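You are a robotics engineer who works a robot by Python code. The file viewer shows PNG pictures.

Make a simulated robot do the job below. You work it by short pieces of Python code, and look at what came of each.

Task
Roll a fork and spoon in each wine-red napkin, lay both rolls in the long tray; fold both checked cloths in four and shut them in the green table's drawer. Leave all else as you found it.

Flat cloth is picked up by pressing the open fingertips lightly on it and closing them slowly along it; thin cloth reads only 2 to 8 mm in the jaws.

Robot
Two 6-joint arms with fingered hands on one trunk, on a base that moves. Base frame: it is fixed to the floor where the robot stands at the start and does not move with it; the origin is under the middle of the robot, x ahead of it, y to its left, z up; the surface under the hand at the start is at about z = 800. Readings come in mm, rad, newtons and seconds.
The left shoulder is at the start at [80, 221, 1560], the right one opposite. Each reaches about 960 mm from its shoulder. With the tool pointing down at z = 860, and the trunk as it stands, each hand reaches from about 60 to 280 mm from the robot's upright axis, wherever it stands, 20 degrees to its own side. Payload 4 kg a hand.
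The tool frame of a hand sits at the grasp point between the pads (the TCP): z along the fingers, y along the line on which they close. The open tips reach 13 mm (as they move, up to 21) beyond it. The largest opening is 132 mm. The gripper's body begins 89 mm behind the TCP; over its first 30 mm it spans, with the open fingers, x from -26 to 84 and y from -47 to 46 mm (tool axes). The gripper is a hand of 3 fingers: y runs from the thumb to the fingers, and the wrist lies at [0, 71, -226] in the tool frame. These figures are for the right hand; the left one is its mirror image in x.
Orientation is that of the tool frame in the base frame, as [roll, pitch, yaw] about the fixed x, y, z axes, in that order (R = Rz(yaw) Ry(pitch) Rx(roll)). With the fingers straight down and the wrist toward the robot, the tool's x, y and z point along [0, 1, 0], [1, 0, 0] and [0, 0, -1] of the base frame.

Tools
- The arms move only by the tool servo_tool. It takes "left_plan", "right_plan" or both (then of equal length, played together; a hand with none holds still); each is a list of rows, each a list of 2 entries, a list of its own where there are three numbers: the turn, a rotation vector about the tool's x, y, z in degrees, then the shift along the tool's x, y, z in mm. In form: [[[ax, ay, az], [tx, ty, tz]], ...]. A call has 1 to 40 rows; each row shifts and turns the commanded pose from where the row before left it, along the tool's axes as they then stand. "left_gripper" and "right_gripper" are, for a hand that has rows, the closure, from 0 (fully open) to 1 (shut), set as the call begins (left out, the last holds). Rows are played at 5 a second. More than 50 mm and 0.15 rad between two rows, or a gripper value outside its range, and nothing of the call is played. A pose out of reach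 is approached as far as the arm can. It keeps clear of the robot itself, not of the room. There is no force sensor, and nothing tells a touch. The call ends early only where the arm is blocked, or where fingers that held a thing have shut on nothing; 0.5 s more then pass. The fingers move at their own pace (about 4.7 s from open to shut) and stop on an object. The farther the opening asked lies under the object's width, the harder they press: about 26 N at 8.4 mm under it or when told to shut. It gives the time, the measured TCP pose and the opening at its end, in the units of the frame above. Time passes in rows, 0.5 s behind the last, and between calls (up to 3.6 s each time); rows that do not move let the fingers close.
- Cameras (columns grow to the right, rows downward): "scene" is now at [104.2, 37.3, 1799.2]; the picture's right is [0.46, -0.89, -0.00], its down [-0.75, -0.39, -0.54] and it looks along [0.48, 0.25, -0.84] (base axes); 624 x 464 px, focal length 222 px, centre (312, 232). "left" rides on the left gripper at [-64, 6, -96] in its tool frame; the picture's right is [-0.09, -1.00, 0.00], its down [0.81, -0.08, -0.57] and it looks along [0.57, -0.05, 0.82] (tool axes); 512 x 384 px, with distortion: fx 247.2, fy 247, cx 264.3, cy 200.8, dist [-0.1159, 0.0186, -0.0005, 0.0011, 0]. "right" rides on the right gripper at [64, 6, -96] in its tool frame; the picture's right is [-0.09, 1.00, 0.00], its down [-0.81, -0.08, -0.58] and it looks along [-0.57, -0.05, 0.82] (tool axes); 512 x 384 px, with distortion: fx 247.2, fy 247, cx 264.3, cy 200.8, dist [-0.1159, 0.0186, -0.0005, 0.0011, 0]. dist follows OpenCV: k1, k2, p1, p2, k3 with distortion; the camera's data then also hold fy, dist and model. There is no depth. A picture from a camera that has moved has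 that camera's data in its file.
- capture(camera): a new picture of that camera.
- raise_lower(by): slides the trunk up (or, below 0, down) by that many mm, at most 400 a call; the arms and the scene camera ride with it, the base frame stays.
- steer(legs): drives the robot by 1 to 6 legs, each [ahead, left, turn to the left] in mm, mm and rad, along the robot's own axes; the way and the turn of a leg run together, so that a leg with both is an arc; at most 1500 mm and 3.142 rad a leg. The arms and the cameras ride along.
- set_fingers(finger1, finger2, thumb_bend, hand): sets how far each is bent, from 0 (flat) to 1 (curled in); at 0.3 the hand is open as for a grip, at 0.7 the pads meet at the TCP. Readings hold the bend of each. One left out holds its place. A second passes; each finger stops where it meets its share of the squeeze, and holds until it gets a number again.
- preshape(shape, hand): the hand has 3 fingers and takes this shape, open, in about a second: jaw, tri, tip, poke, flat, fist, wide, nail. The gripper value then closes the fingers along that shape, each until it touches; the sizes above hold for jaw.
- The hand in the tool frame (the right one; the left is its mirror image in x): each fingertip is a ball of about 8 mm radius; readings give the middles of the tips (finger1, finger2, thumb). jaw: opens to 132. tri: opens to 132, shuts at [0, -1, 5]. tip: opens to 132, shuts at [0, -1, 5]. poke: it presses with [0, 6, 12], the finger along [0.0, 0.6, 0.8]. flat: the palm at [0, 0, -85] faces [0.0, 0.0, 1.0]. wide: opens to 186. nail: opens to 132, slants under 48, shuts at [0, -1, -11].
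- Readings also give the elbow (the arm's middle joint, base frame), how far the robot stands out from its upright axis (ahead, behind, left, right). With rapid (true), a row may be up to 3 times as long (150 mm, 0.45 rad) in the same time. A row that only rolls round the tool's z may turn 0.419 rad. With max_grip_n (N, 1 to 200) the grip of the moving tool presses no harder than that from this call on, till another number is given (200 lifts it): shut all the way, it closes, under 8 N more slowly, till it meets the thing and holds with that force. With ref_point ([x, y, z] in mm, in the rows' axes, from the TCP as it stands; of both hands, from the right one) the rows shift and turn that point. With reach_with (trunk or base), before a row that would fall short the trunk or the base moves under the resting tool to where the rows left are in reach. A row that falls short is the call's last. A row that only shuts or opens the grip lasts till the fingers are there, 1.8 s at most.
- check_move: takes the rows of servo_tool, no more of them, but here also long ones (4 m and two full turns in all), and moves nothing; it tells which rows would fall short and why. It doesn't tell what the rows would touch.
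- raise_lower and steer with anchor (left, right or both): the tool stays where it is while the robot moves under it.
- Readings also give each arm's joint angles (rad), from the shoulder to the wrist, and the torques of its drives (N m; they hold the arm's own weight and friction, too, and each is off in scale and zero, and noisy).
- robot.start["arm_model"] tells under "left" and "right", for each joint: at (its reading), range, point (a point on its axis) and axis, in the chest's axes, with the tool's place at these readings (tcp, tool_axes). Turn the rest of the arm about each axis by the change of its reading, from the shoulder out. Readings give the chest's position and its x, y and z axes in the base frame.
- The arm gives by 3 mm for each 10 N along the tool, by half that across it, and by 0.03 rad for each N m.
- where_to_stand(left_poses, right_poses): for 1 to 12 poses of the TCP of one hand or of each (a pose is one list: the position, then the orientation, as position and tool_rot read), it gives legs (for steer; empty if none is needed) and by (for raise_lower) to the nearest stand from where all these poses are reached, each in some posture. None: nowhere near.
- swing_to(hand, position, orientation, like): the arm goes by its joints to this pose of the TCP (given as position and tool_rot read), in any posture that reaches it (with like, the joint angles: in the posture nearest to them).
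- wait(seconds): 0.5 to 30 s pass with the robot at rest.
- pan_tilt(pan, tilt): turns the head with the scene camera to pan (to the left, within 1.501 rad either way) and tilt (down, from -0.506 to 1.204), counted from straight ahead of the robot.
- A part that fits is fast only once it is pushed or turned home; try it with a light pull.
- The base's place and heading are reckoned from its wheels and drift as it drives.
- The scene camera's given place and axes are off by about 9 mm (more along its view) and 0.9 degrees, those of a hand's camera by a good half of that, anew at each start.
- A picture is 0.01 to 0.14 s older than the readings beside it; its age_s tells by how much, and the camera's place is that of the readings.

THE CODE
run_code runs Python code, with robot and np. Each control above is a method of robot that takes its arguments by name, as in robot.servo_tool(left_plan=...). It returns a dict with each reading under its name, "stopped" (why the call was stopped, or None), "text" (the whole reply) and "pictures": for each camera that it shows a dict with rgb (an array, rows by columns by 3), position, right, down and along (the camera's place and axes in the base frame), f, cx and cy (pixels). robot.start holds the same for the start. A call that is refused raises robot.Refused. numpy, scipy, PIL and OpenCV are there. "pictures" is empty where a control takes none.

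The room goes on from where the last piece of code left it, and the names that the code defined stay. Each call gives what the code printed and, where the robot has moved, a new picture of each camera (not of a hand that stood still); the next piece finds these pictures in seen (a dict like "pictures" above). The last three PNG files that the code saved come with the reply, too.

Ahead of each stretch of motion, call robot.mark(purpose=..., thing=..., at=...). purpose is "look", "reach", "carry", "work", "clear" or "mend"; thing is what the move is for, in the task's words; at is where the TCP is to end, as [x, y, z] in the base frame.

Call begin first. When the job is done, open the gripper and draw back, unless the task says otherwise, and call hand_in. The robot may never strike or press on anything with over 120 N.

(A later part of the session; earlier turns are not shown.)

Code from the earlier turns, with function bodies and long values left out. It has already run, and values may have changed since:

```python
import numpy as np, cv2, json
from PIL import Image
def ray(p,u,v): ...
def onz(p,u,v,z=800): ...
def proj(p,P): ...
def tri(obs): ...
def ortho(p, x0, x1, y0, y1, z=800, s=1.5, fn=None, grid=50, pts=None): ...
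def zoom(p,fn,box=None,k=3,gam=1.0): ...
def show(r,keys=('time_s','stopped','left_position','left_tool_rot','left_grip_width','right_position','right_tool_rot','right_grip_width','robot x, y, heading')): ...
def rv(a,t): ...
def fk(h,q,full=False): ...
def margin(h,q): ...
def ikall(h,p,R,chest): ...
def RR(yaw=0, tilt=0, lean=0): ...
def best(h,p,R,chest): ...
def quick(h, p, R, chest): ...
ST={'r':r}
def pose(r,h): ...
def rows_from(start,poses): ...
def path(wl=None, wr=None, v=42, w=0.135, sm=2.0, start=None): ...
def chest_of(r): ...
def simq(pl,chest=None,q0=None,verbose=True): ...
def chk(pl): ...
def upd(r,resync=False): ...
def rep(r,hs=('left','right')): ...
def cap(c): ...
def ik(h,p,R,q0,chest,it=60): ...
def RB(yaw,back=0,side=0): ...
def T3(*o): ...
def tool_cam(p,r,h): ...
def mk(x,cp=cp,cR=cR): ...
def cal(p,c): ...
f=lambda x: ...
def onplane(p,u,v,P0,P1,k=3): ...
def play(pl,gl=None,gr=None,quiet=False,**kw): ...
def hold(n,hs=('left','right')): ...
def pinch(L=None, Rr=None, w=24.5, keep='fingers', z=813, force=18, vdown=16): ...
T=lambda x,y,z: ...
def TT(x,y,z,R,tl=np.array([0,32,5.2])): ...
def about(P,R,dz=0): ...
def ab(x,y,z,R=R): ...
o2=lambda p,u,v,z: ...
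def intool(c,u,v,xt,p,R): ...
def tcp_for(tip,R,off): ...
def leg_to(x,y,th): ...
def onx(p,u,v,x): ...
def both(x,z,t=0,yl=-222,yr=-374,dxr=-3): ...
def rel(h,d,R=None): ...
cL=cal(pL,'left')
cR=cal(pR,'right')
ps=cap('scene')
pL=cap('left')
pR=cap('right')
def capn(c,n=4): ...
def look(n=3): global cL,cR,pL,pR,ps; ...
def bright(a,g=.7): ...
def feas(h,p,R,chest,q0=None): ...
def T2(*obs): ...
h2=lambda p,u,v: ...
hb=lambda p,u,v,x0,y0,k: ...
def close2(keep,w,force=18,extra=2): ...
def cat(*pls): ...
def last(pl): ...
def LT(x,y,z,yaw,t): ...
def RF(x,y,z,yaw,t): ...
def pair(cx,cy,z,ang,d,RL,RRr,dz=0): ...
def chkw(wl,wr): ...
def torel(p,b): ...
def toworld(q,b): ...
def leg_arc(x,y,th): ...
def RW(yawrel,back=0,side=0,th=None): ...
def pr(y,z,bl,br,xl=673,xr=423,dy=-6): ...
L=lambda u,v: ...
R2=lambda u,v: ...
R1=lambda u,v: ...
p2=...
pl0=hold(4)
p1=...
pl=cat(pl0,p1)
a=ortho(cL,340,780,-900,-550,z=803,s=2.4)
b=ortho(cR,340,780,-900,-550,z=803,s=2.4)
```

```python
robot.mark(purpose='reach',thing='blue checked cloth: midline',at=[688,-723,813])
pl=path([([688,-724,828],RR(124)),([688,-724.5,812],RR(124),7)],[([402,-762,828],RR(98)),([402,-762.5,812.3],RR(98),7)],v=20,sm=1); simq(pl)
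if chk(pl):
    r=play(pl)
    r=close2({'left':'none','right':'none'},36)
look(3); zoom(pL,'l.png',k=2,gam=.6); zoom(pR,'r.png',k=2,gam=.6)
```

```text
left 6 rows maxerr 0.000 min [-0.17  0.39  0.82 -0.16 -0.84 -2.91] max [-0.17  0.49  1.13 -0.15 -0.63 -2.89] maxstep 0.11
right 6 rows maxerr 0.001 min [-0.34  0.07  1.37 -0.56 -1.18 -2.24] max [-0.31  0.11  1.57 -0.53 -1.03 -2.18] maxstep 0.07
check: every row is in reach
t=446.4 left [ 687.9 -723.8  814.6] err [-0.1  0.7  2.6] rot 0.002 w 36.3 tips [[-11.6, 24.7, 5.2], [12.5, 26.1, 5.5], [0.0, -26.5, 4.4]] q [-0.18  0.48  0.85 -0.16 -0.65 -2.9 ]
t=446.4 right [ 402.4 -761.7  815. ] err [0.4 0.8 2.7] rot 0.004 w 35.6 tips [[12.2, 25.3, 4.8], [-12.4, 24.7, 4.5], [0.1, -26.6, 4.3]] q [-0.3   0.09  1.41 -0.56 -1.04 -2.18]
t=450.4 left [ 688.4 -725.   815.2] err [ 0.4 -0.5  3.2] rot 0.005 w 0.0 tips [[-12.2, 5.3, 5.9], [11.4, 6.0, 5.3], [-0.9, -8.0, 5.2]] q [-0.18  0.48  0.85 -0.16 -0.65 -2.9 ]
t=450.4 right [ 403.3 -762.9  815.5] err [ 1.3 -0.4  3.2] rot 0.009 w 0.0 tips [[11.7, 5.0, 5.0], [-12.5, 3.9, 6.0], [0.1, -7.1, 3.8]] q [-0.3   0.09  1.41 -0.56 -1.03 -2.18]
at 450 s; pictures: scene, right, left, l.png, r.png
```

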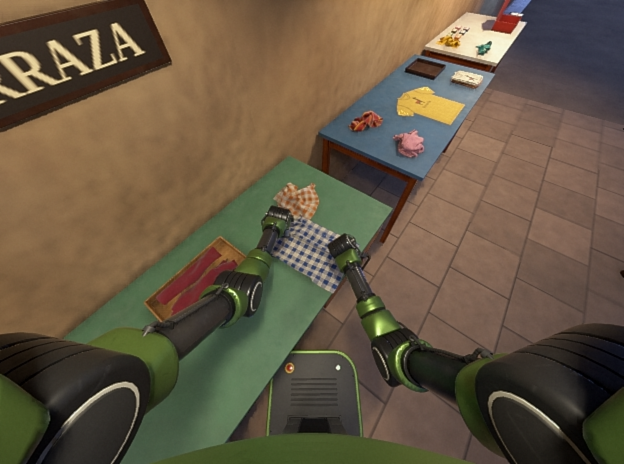

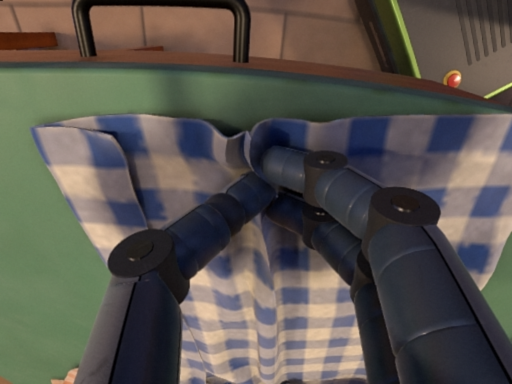

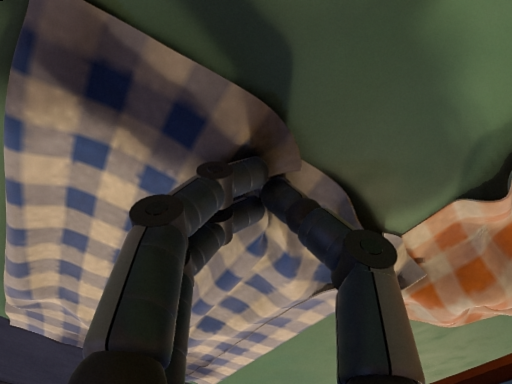

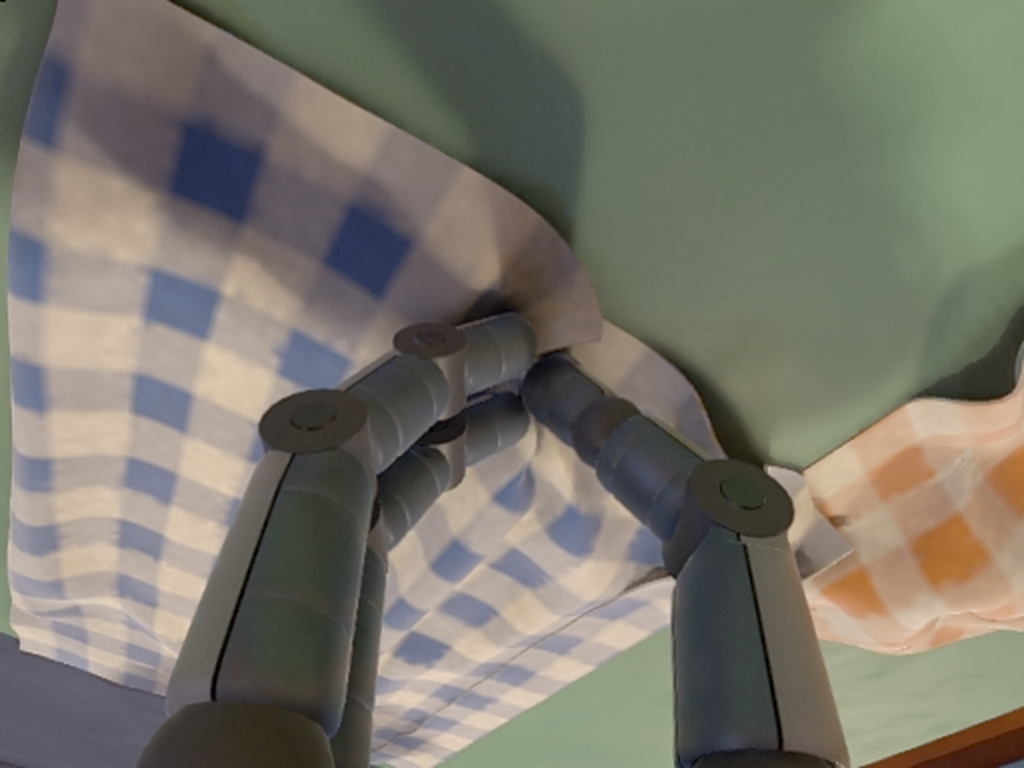

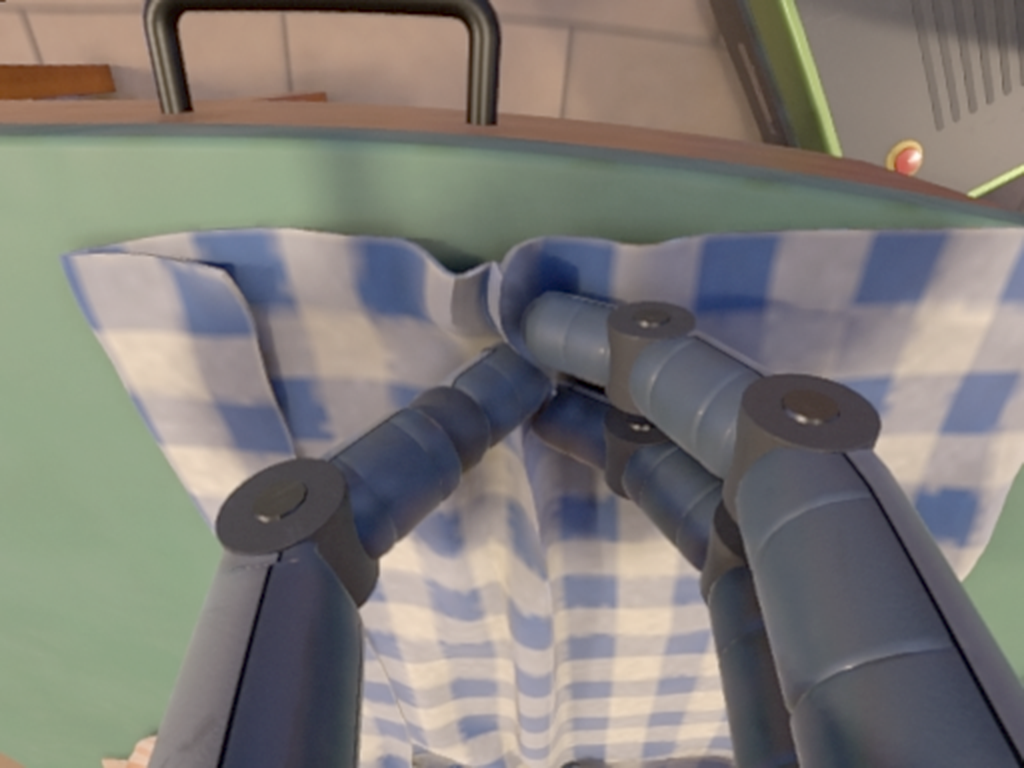

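```python
robot.mark(purpose='work',thing='blue checked cloth: first fold',at=[695,-545,1005])
wl=[([689,-724,835],RR(124),10),([692,-705,920],RR(126)),([695,-650,1000],RB(132,0,4)),([696,-548,1008],RB(143,0,8))]
wr=[([402,-762,835],RR(98),10),([403,-738,920],RB(97,0,4)),([404,-676,1000],RB(96,0,12)),([405,-568,1008],RB(100,8,16))]
pl=path(wl,wr,v=26,sm=2); simq(pl)
if chk(pl): r=play(pl)
look(3); zoom(pL,'l.png',k=2,gam=.6); zoom(pR,'r.png',k=2,gam=.6); zoom(ps,'s.png',box=(220,190,400,330),k=6,gam=.8)
```

```text
left 16 rows maxerr 0.001 min [-0.17  0.02  0.82 -0.16 -1.28 -2.94] max [ 0.03  0.49  2.04 -0.12 -0.64 -2.84] maxstep 0.11
right 16 rows maxerr 0.001 min [-0.95 -0.17  1.38 -0.95 -1.6  -2.24] max [-0.31  0.11  2.16 -0.54 -1.03 -1.96] maxstep 0.09
check: every row is in reach
t=454.1 left [ 695.  -546.1 1008.7] err [-1.   1.9  0.7] rot 0.006 w 0.0 tips [[-11.6, 5.4, 6.5], [12.2, 4.9, 6.7], [0.1, -4.9, 3.4]] q [ 0.02  0.01  2.06 -0.11 -1.28 -2.84]
t=454.1 right [ 405.7 -566.7 1007.5] err [ 0.7  1.3 -0.5] rot 0.005 w 0.0 tips [[11.7, 5.0, 5.0], [-12.5, 3.9, 6.0], [0.1, -7.1, 3.8]] q [-0.96 -0.18  2.17 -0.96 -1.6  -1.95]
at 455 s; pictures: scene, right, left, l.png, r.png, s.png
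```

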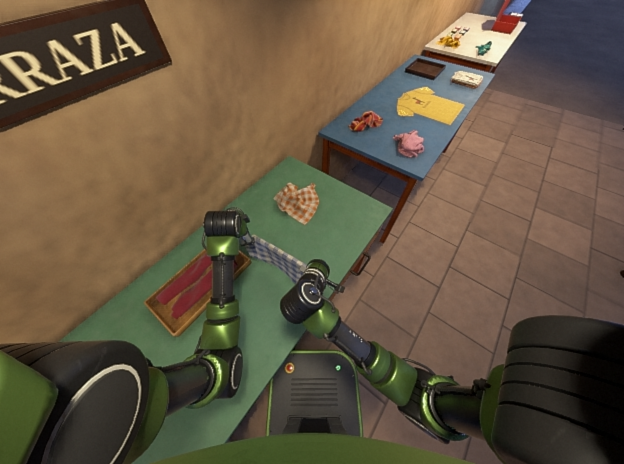

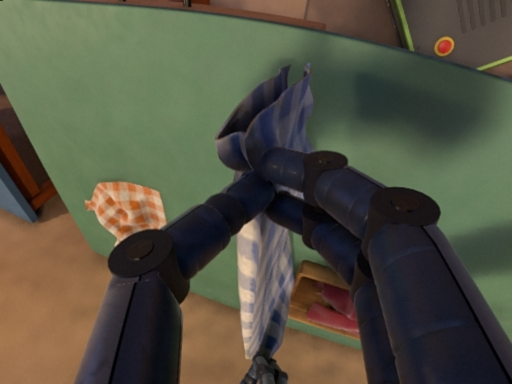

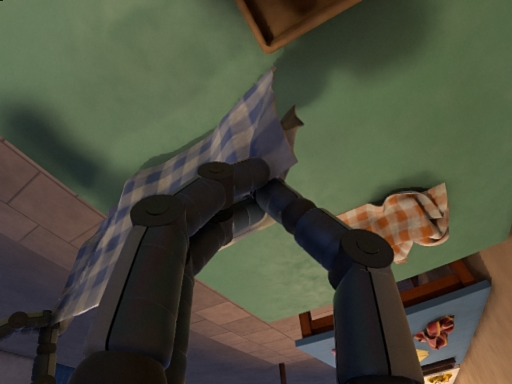

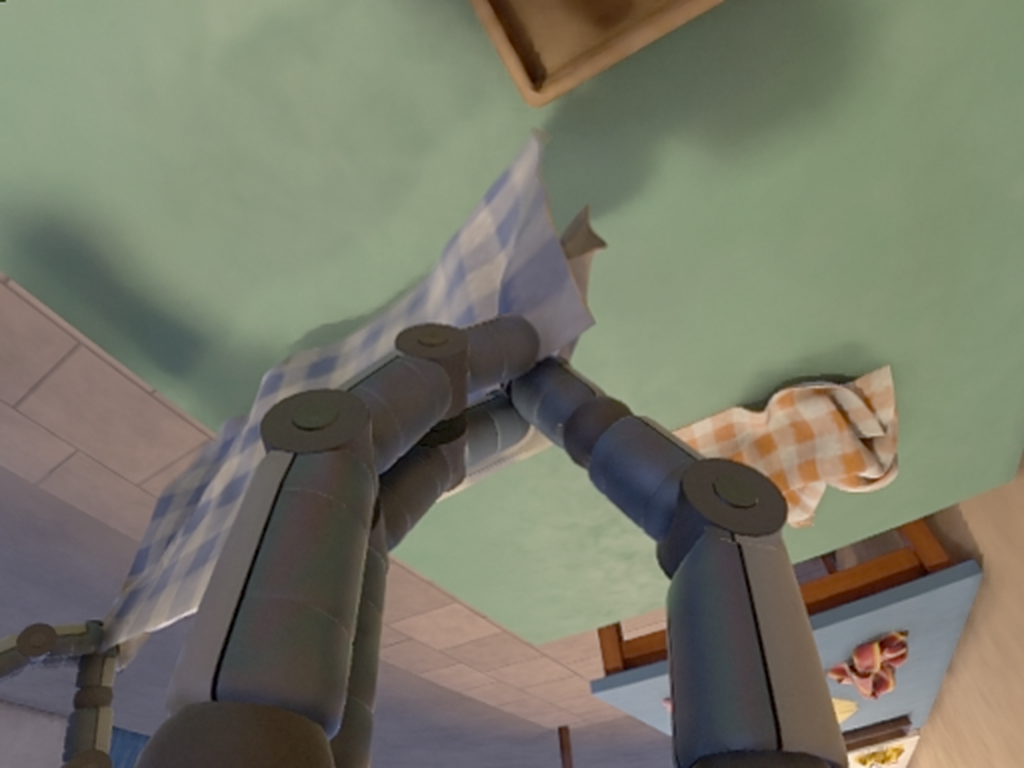

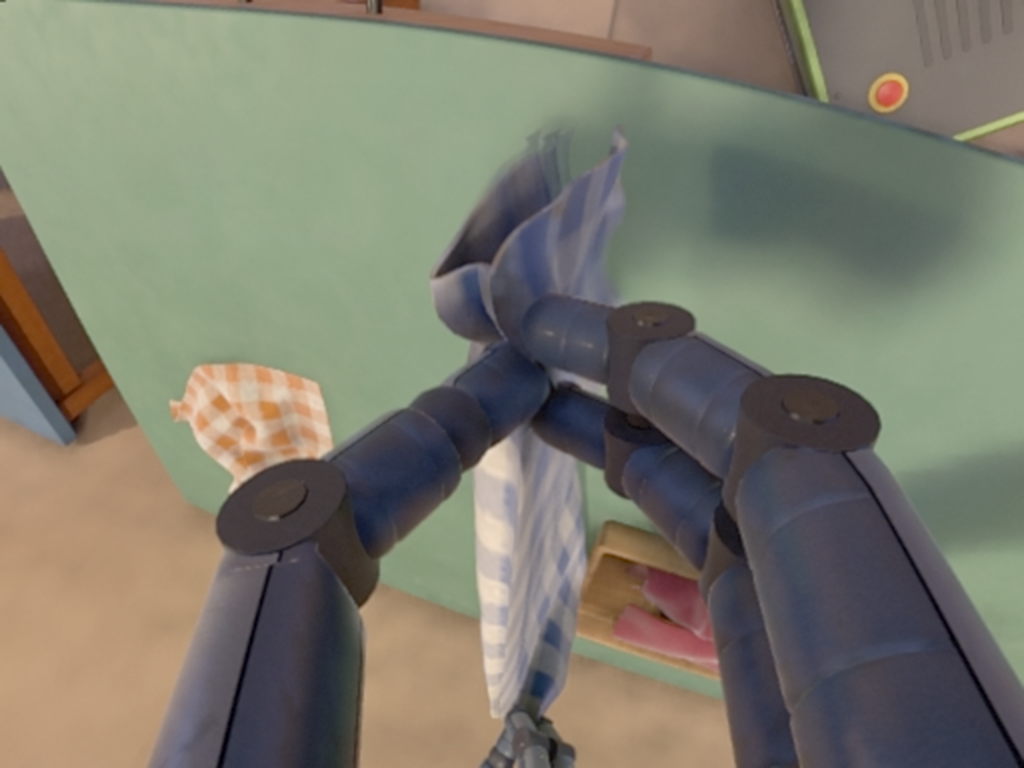

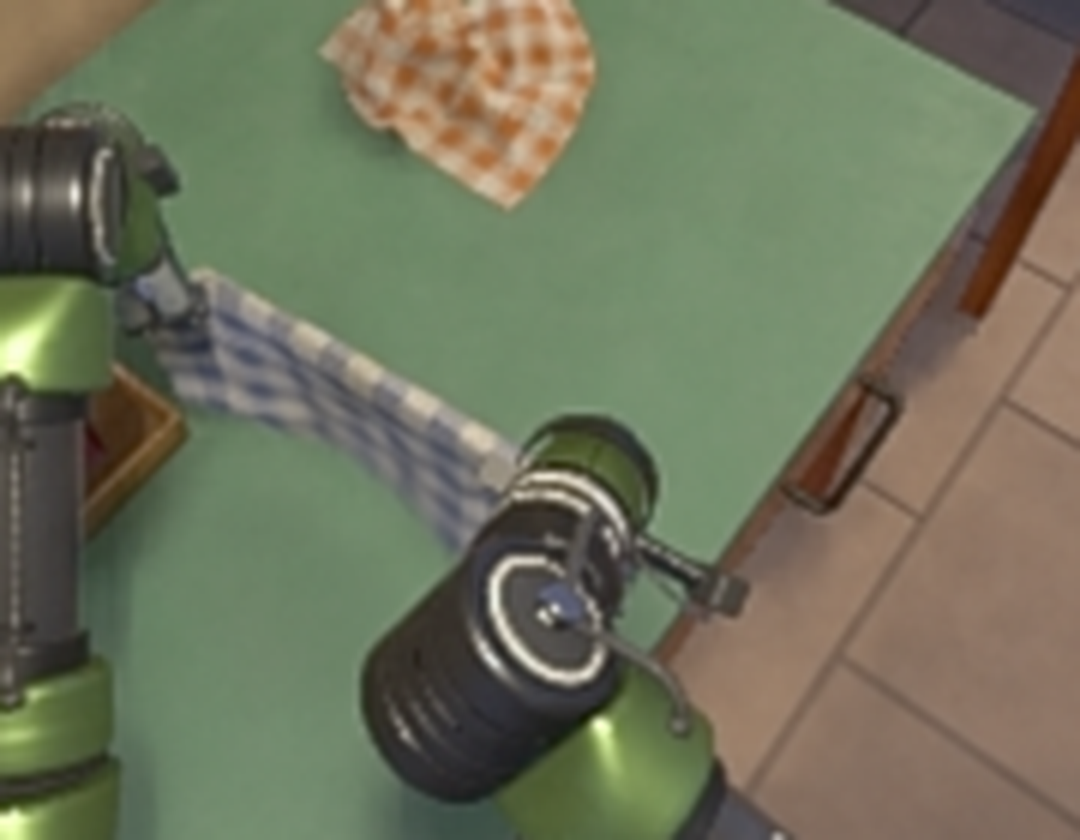

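```python
look(4); zoom(pL,'l.png',box=(215,50,335,190),k=8,gam=.6); zoom(pR,'r.png',box=(200,50,330,180),k=8,gam=.6)
for z in (830,850): print([o2(cL,u,v,z).round() for u,v in((537,135),(588,207),(606,245))],[o2(cR,u,v,z).round() for u,v in((618,128),(560,132))])
```

```text
[array([ 721., -538.,  830.]), array([ 725., -586.,  830.]), array([ 723., -612.,  830.])] [array([ 389., -580.,  830.]), array([ 395., -608.,  830.])]
[array([ 722., -533.,  850.]), array([ 726., -578.,  850.]), array([ 724., -602.,  850.])] [array([ 384., -577.,  850.]), array([ 390., -603.,  850.])]
at 457 s; pictures: l.png, r.png
```

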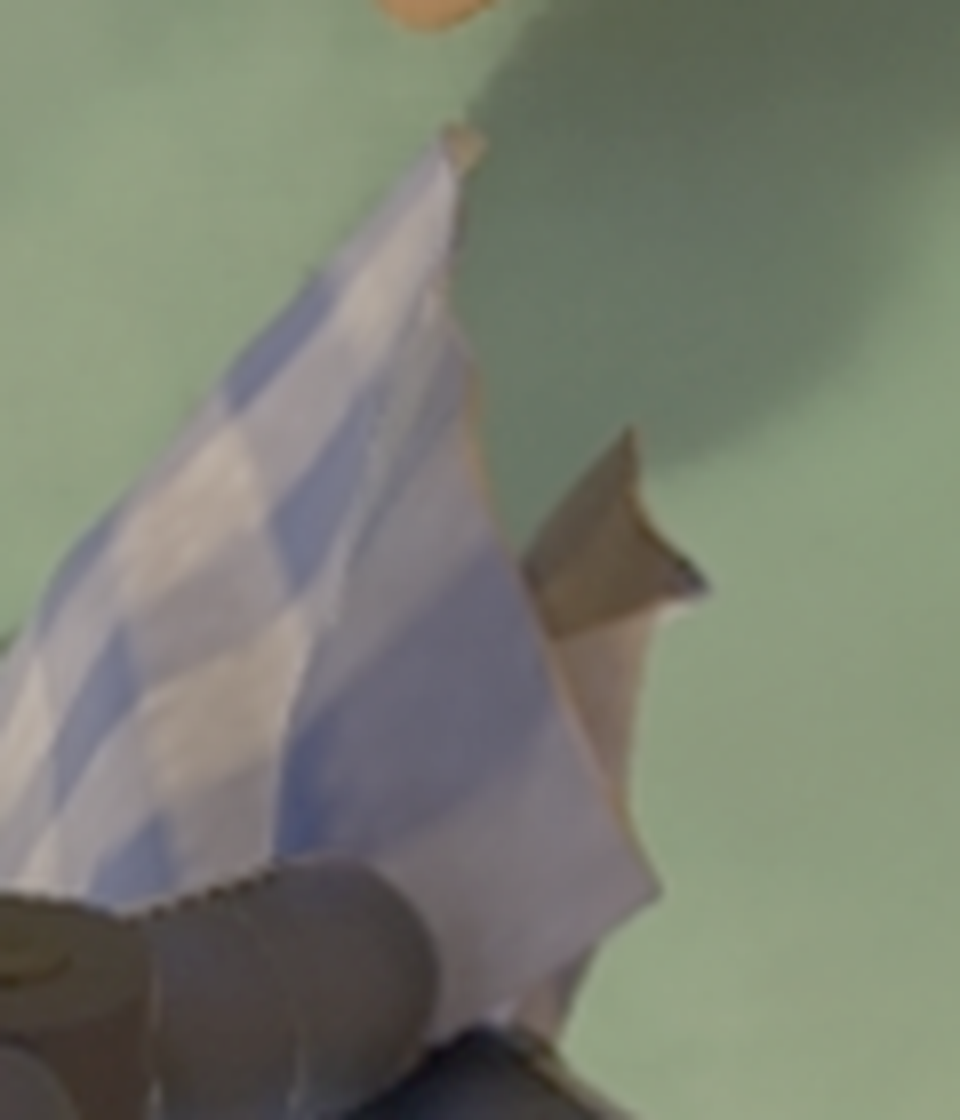

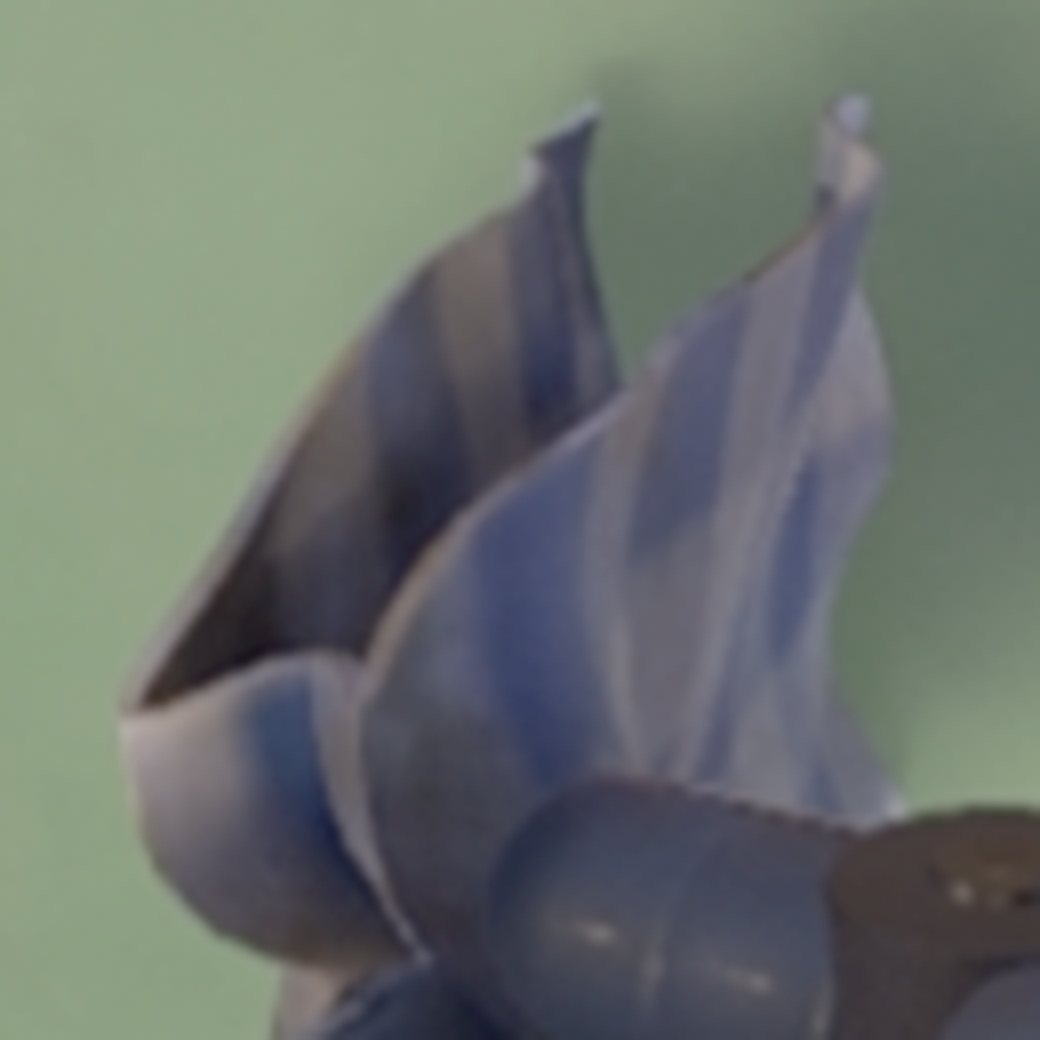

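```python
wl=[([696,-605,972],RB(137,0,7)),([696,-690,905],RB(128,0,6)),([696,-755,850],RB(122,0,8)),([696,-778,824],RB(120,0,10),10)]
wr=[([405,-623,972],RB(98,4,12)),([405,-708,905],RB(95,0,8)),([405,-772,850],RB(93,0,8)),([405,-795,824],RB(93,0,10),10)]
pl=path(wl,wr,v=20,sm=2); simq(pl)
robot.mark(purpose='work',thing='blue checked cloth: first fold',at=[696,-778,824])
if chk(pl): r=play(pl)
look(3); zoom(pL,'l.png',k=2,gam=.6); zoom(pR,'r.png',k=2,gam=.6); ortho(ps,340,780,-880,-530,z=803,s=2,fn='s.png');
```

```text
left 19 rows maxerr 0.052 min [-0.17  0.02  0.65 -0.12 -1.27 -3.  ] max [ 0.02  0.59  2.02  0.02 -0.39 -2.84] maxstep 0.11
right 19 rows maxerr 0.001 min [-0.93 -0.17  1.34 -0.94 -1.59 -2.08] max [-0.33  0.13  2.15 -0.72 -1.01 -1.97] maxstep 0.06
check: every row is in reach
t=461.0 left [ 694.8 -777.8  824. ] err [-1.2  0.2  0. ] rot 0.013 w 0.0 tips [[-11.6, 5.4, 6.5], [12.2, 4.9, 6.7], [0.1, -4.9, 3.4]] q [-0.18  0.56  0.71 -0.02 -0.41 -3.  ]
t=461.0 right [ 404.9 -794.2  824. ] err [-0.1  0.8  0. ] rot 0.004 w 0.0 tips [[11.7, 5.0, 5.0], [-12.5, 3.9, 6.0], [0.1, -7.1, 3.8]] q [-0.33  0.11  1.38 -0.79 -1.01 -1.98]
at 461 s; pictures: scene, right, left, l.png, r.png, s.png
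```

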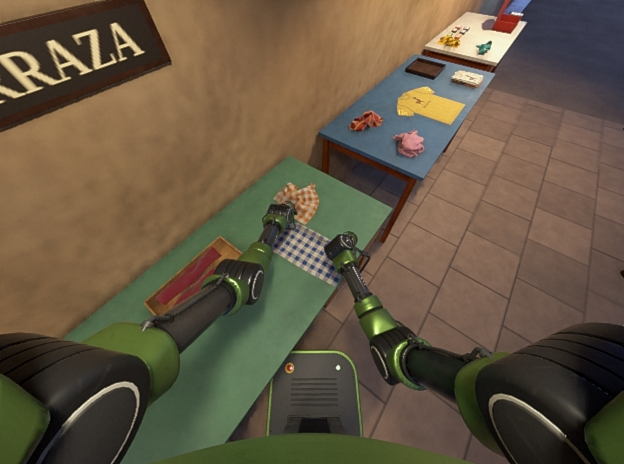

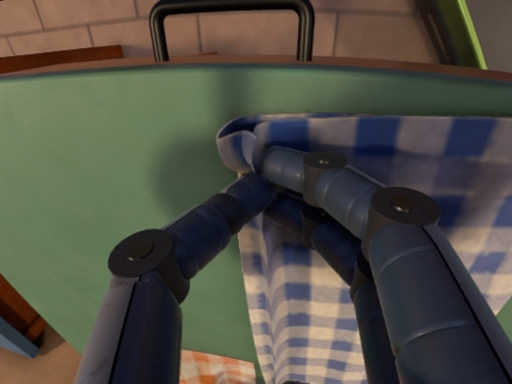

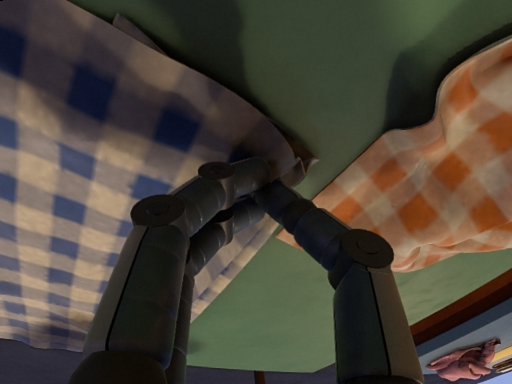

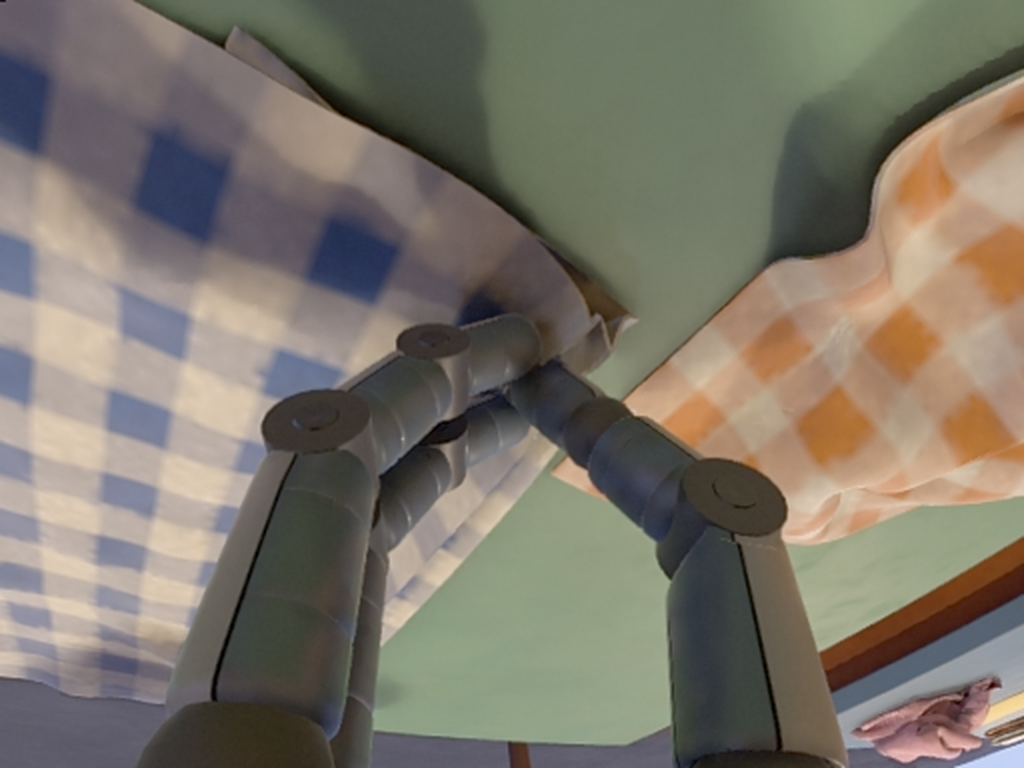

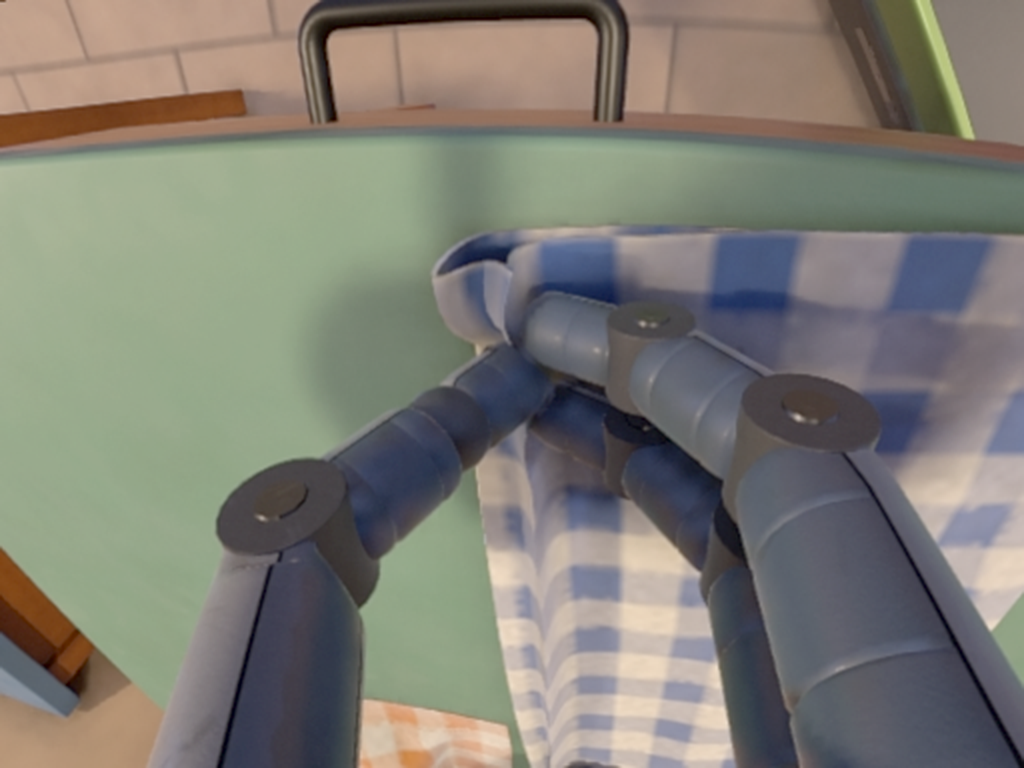

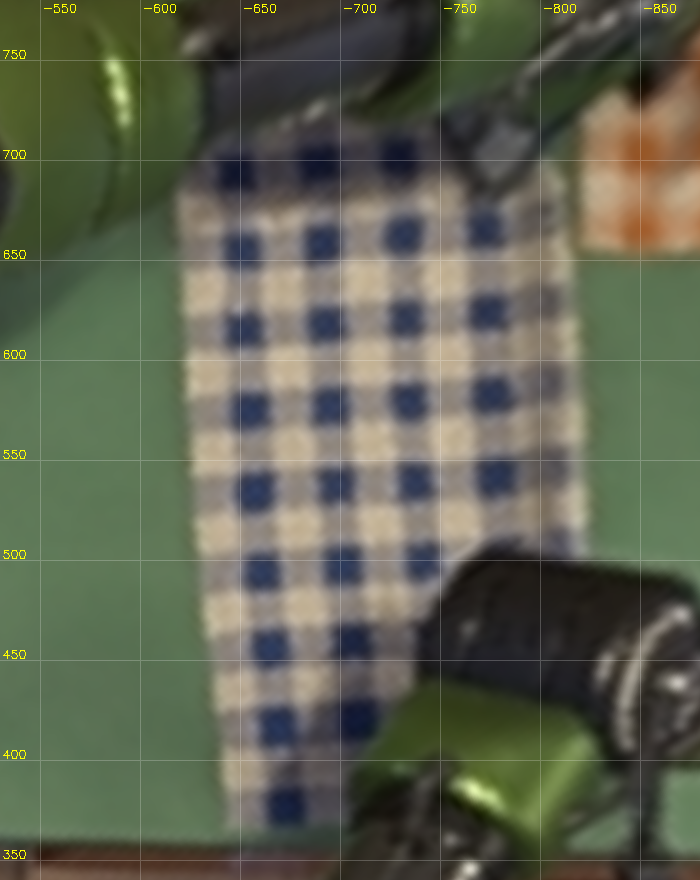

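```python
import inspect
look(3)
ortho(ps,300,1100,-1250,-450,z=802,s=1.2,fn='a.png')
zoom(pL,'b.png',k=2,gam=.8);zoom(pR,'c.png',k=2,gam=.8)
r=ST['r'];rep(r);print(r['chest position'],r['robot x, y, heading'])
```

```text
t=461.0 left [ 694.8 -777.8  824. ] err [-1.2  0.2  0. ] rot 0.013 w 0.0 tips [[-11.6, 5.4, 6.5], [12.2, 4.9, 6.7], [0.1, -4.9, 3.4]] q [-0.18  0.56  0.71 -0.02 -0.41 -3.  ]
t=461.0 right [ 404.9 -794.2  824. ] err [-0.1  0.8  0. ] rot 0.004 w 0.0 tips [[11.7, 5.0, 5.0], [-12.5, 3.9, 6.0], [0.1, -7.1, 3.8]] q [-0.33  0.11  1.38 -0.79 -1.01 -1.98]
[196.6, -251.2, 1472.2] [193.9, -247.1, -0.952]
at 461 s; pictures: a.png, b.png, c.png
```

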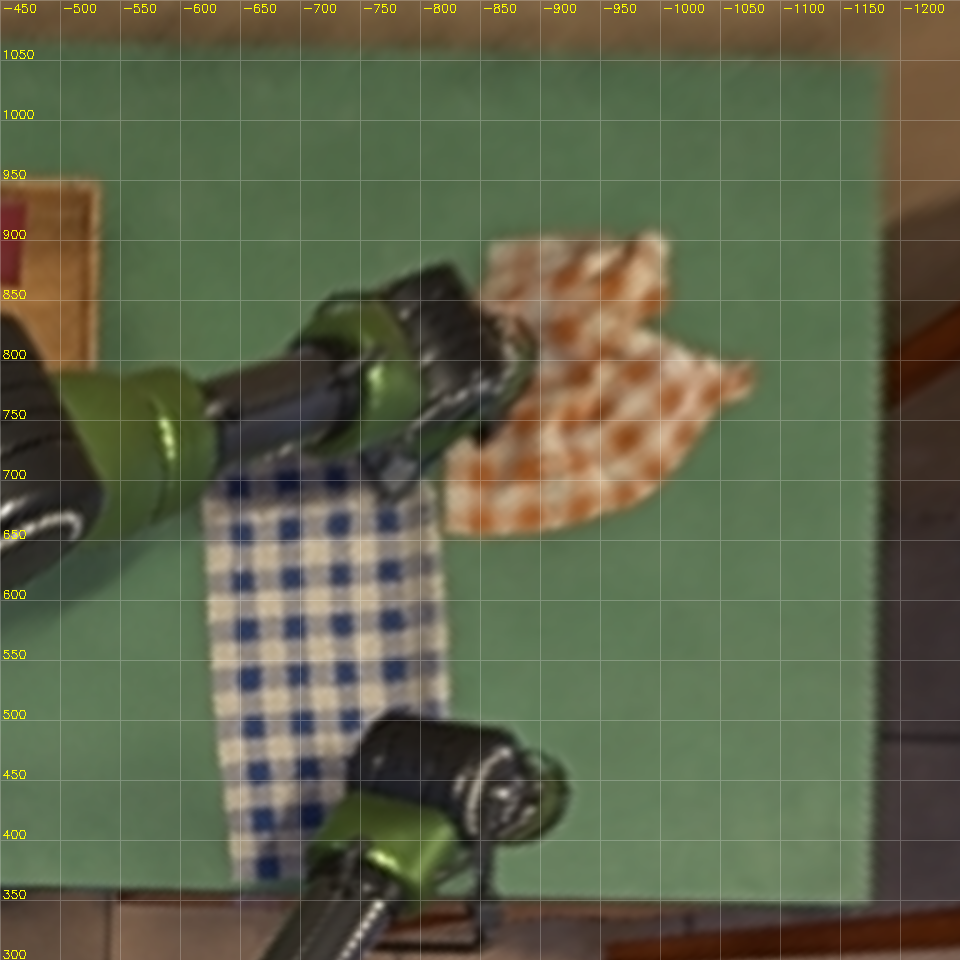

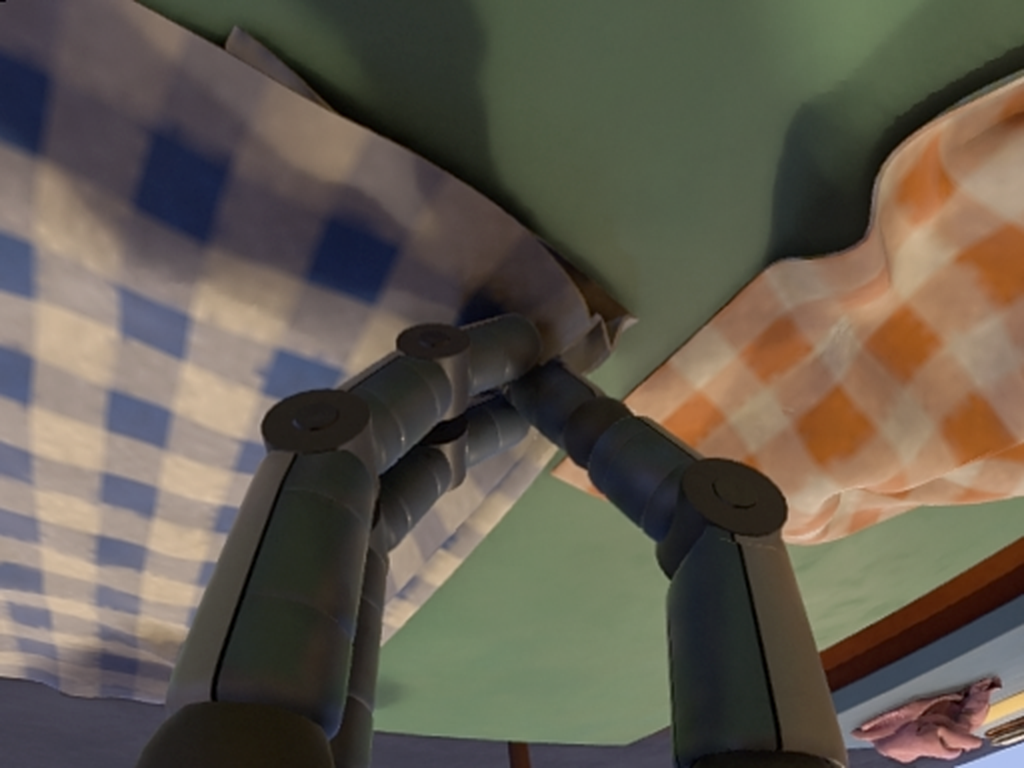

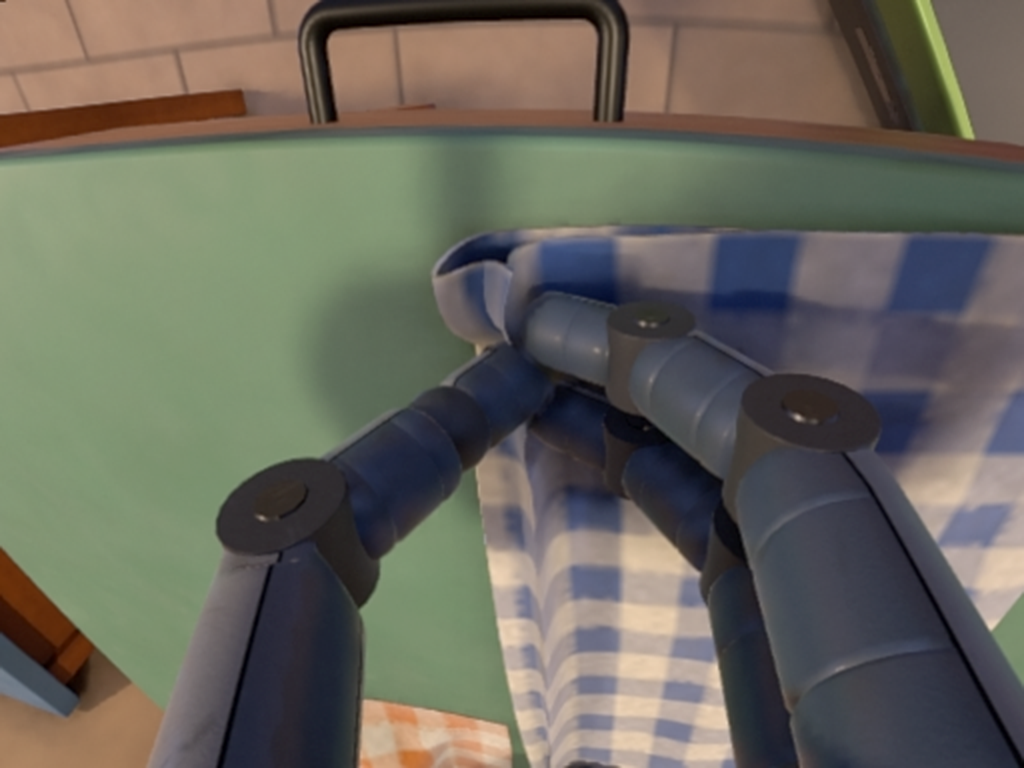

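```python
a=ortho(cL,560,820,-880,-580,z=804,s=3,grid=20)
Image.fromarray(bright(a)).save('a.png')
a=ortho(cR,330,600,-880,-580,z=804,s=3,grid=20)
Image.fromarray(bright(a)).save('b.png')
```

```text
at 461 s; pictures: a.png, b.png
```

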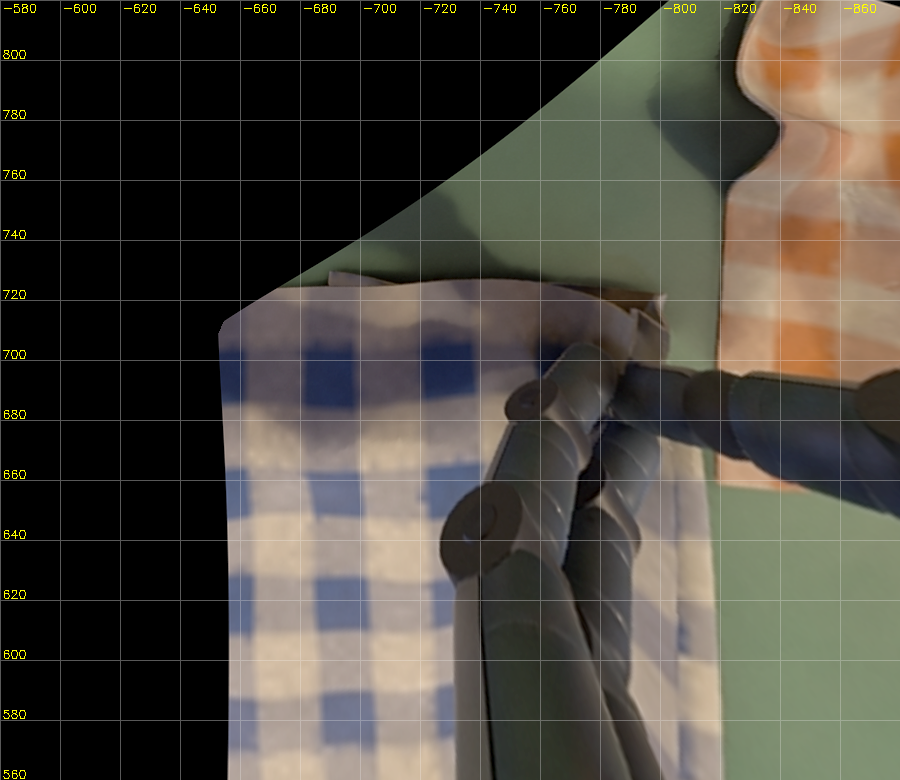

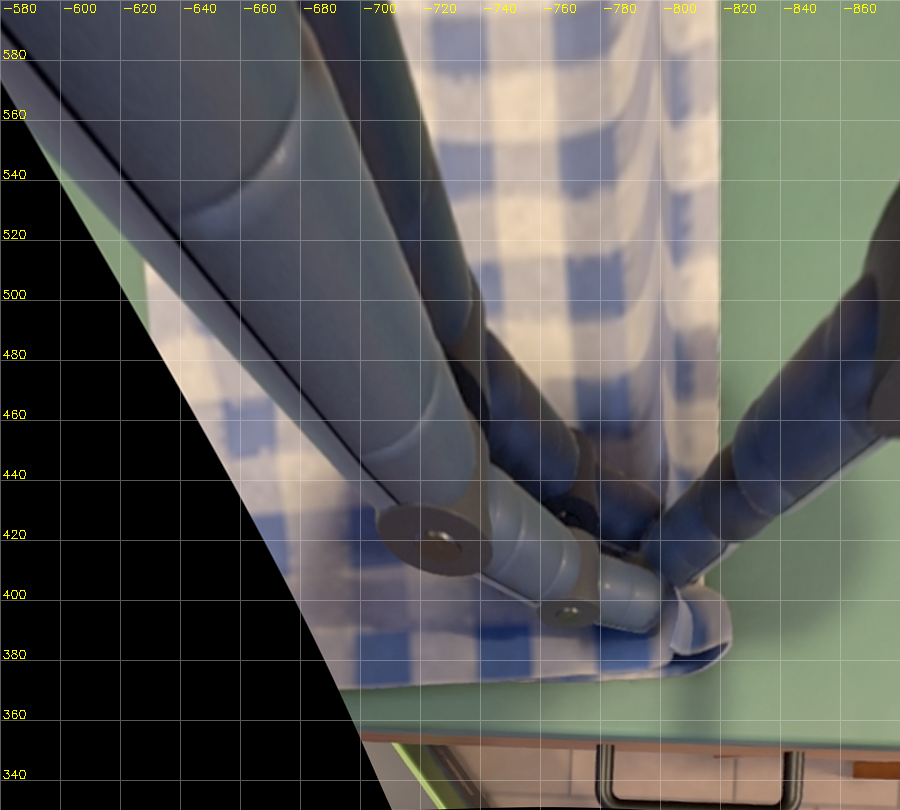

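```python
robot.mark(purpose='work',thing='blue checked cloth',at=[408,-833,822])
pl=path([([698,-817,822],RB(120,0,10))],[([407,-833,822],RB(93,0,10))],v=14,sm=1)
chk(pl)
r=play(pl)
look(3)
ortho(ps,300,1000,-1150,-500,z=802,s=1.3,fn='c.png')
a=ortho(cL,560,820,-900,-600,z=804,s=3,grid=20)
Image.fromarray(bright(a)).save('a.png')
a=ortho(cR,330,600,-900,-600,z=804,s=3,grid=20)
Image.fromarray(bright(a)).save('b.png')
```

```text
check: left hand would fall short: row 3, 4 (row 3: joint 6 at its end (1 is at the shoulder); short by 5.0 mm and 0.0 rad; the last pose is in reach with the trunk moved by -150.0 mm; with reach_with the robot looks for a place from which the rows are in reach)
left fingertips at the last pose, as now bent (base frame): [[706.0, -807.0, 816.0], [685.0, -819.0, 817.0], [701.0, -821.0, 819.0]]
right fingertips at the last pose, as now bent (base frame): [[395.0, -829.0, 816.0], [419.0, -829.0, 815.0], [408.0, -840.0, 819.0]]
TEXT ['left hand out of reach, approached as far as the arm can: row 3 (row 3: joint 6 at its end (1 is at the shoulder); short by 5.0 mm and 0.0 rad)']
t=462.3 left [ 697.9 -806.8  822.8] err [-0.1 10.2  0.8] rot 0.004 w 0.0 tips [[-11.6, 5.4, 6.5], [12.2, 4.9, 6.7], [0.1, -4.9, 3.4]] q [-0.19  0.85  0.15 -0.03 -0.14 -2.99]
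t=462.3 right [ 406.6 -826.   822.3] err [-0.4  7.   0.3] rot 0.004 w 0.0 tips [[11.7, 5.0, 5.0], [-12.5, 3.9, 6.0], [0.1, -7.1, 3.8]] q [-0.27  0.17  1.3  -0.78 -0.96 -2.01]
at 462 s; pictures: scene, right, left, c.png, a.png, b.png
```

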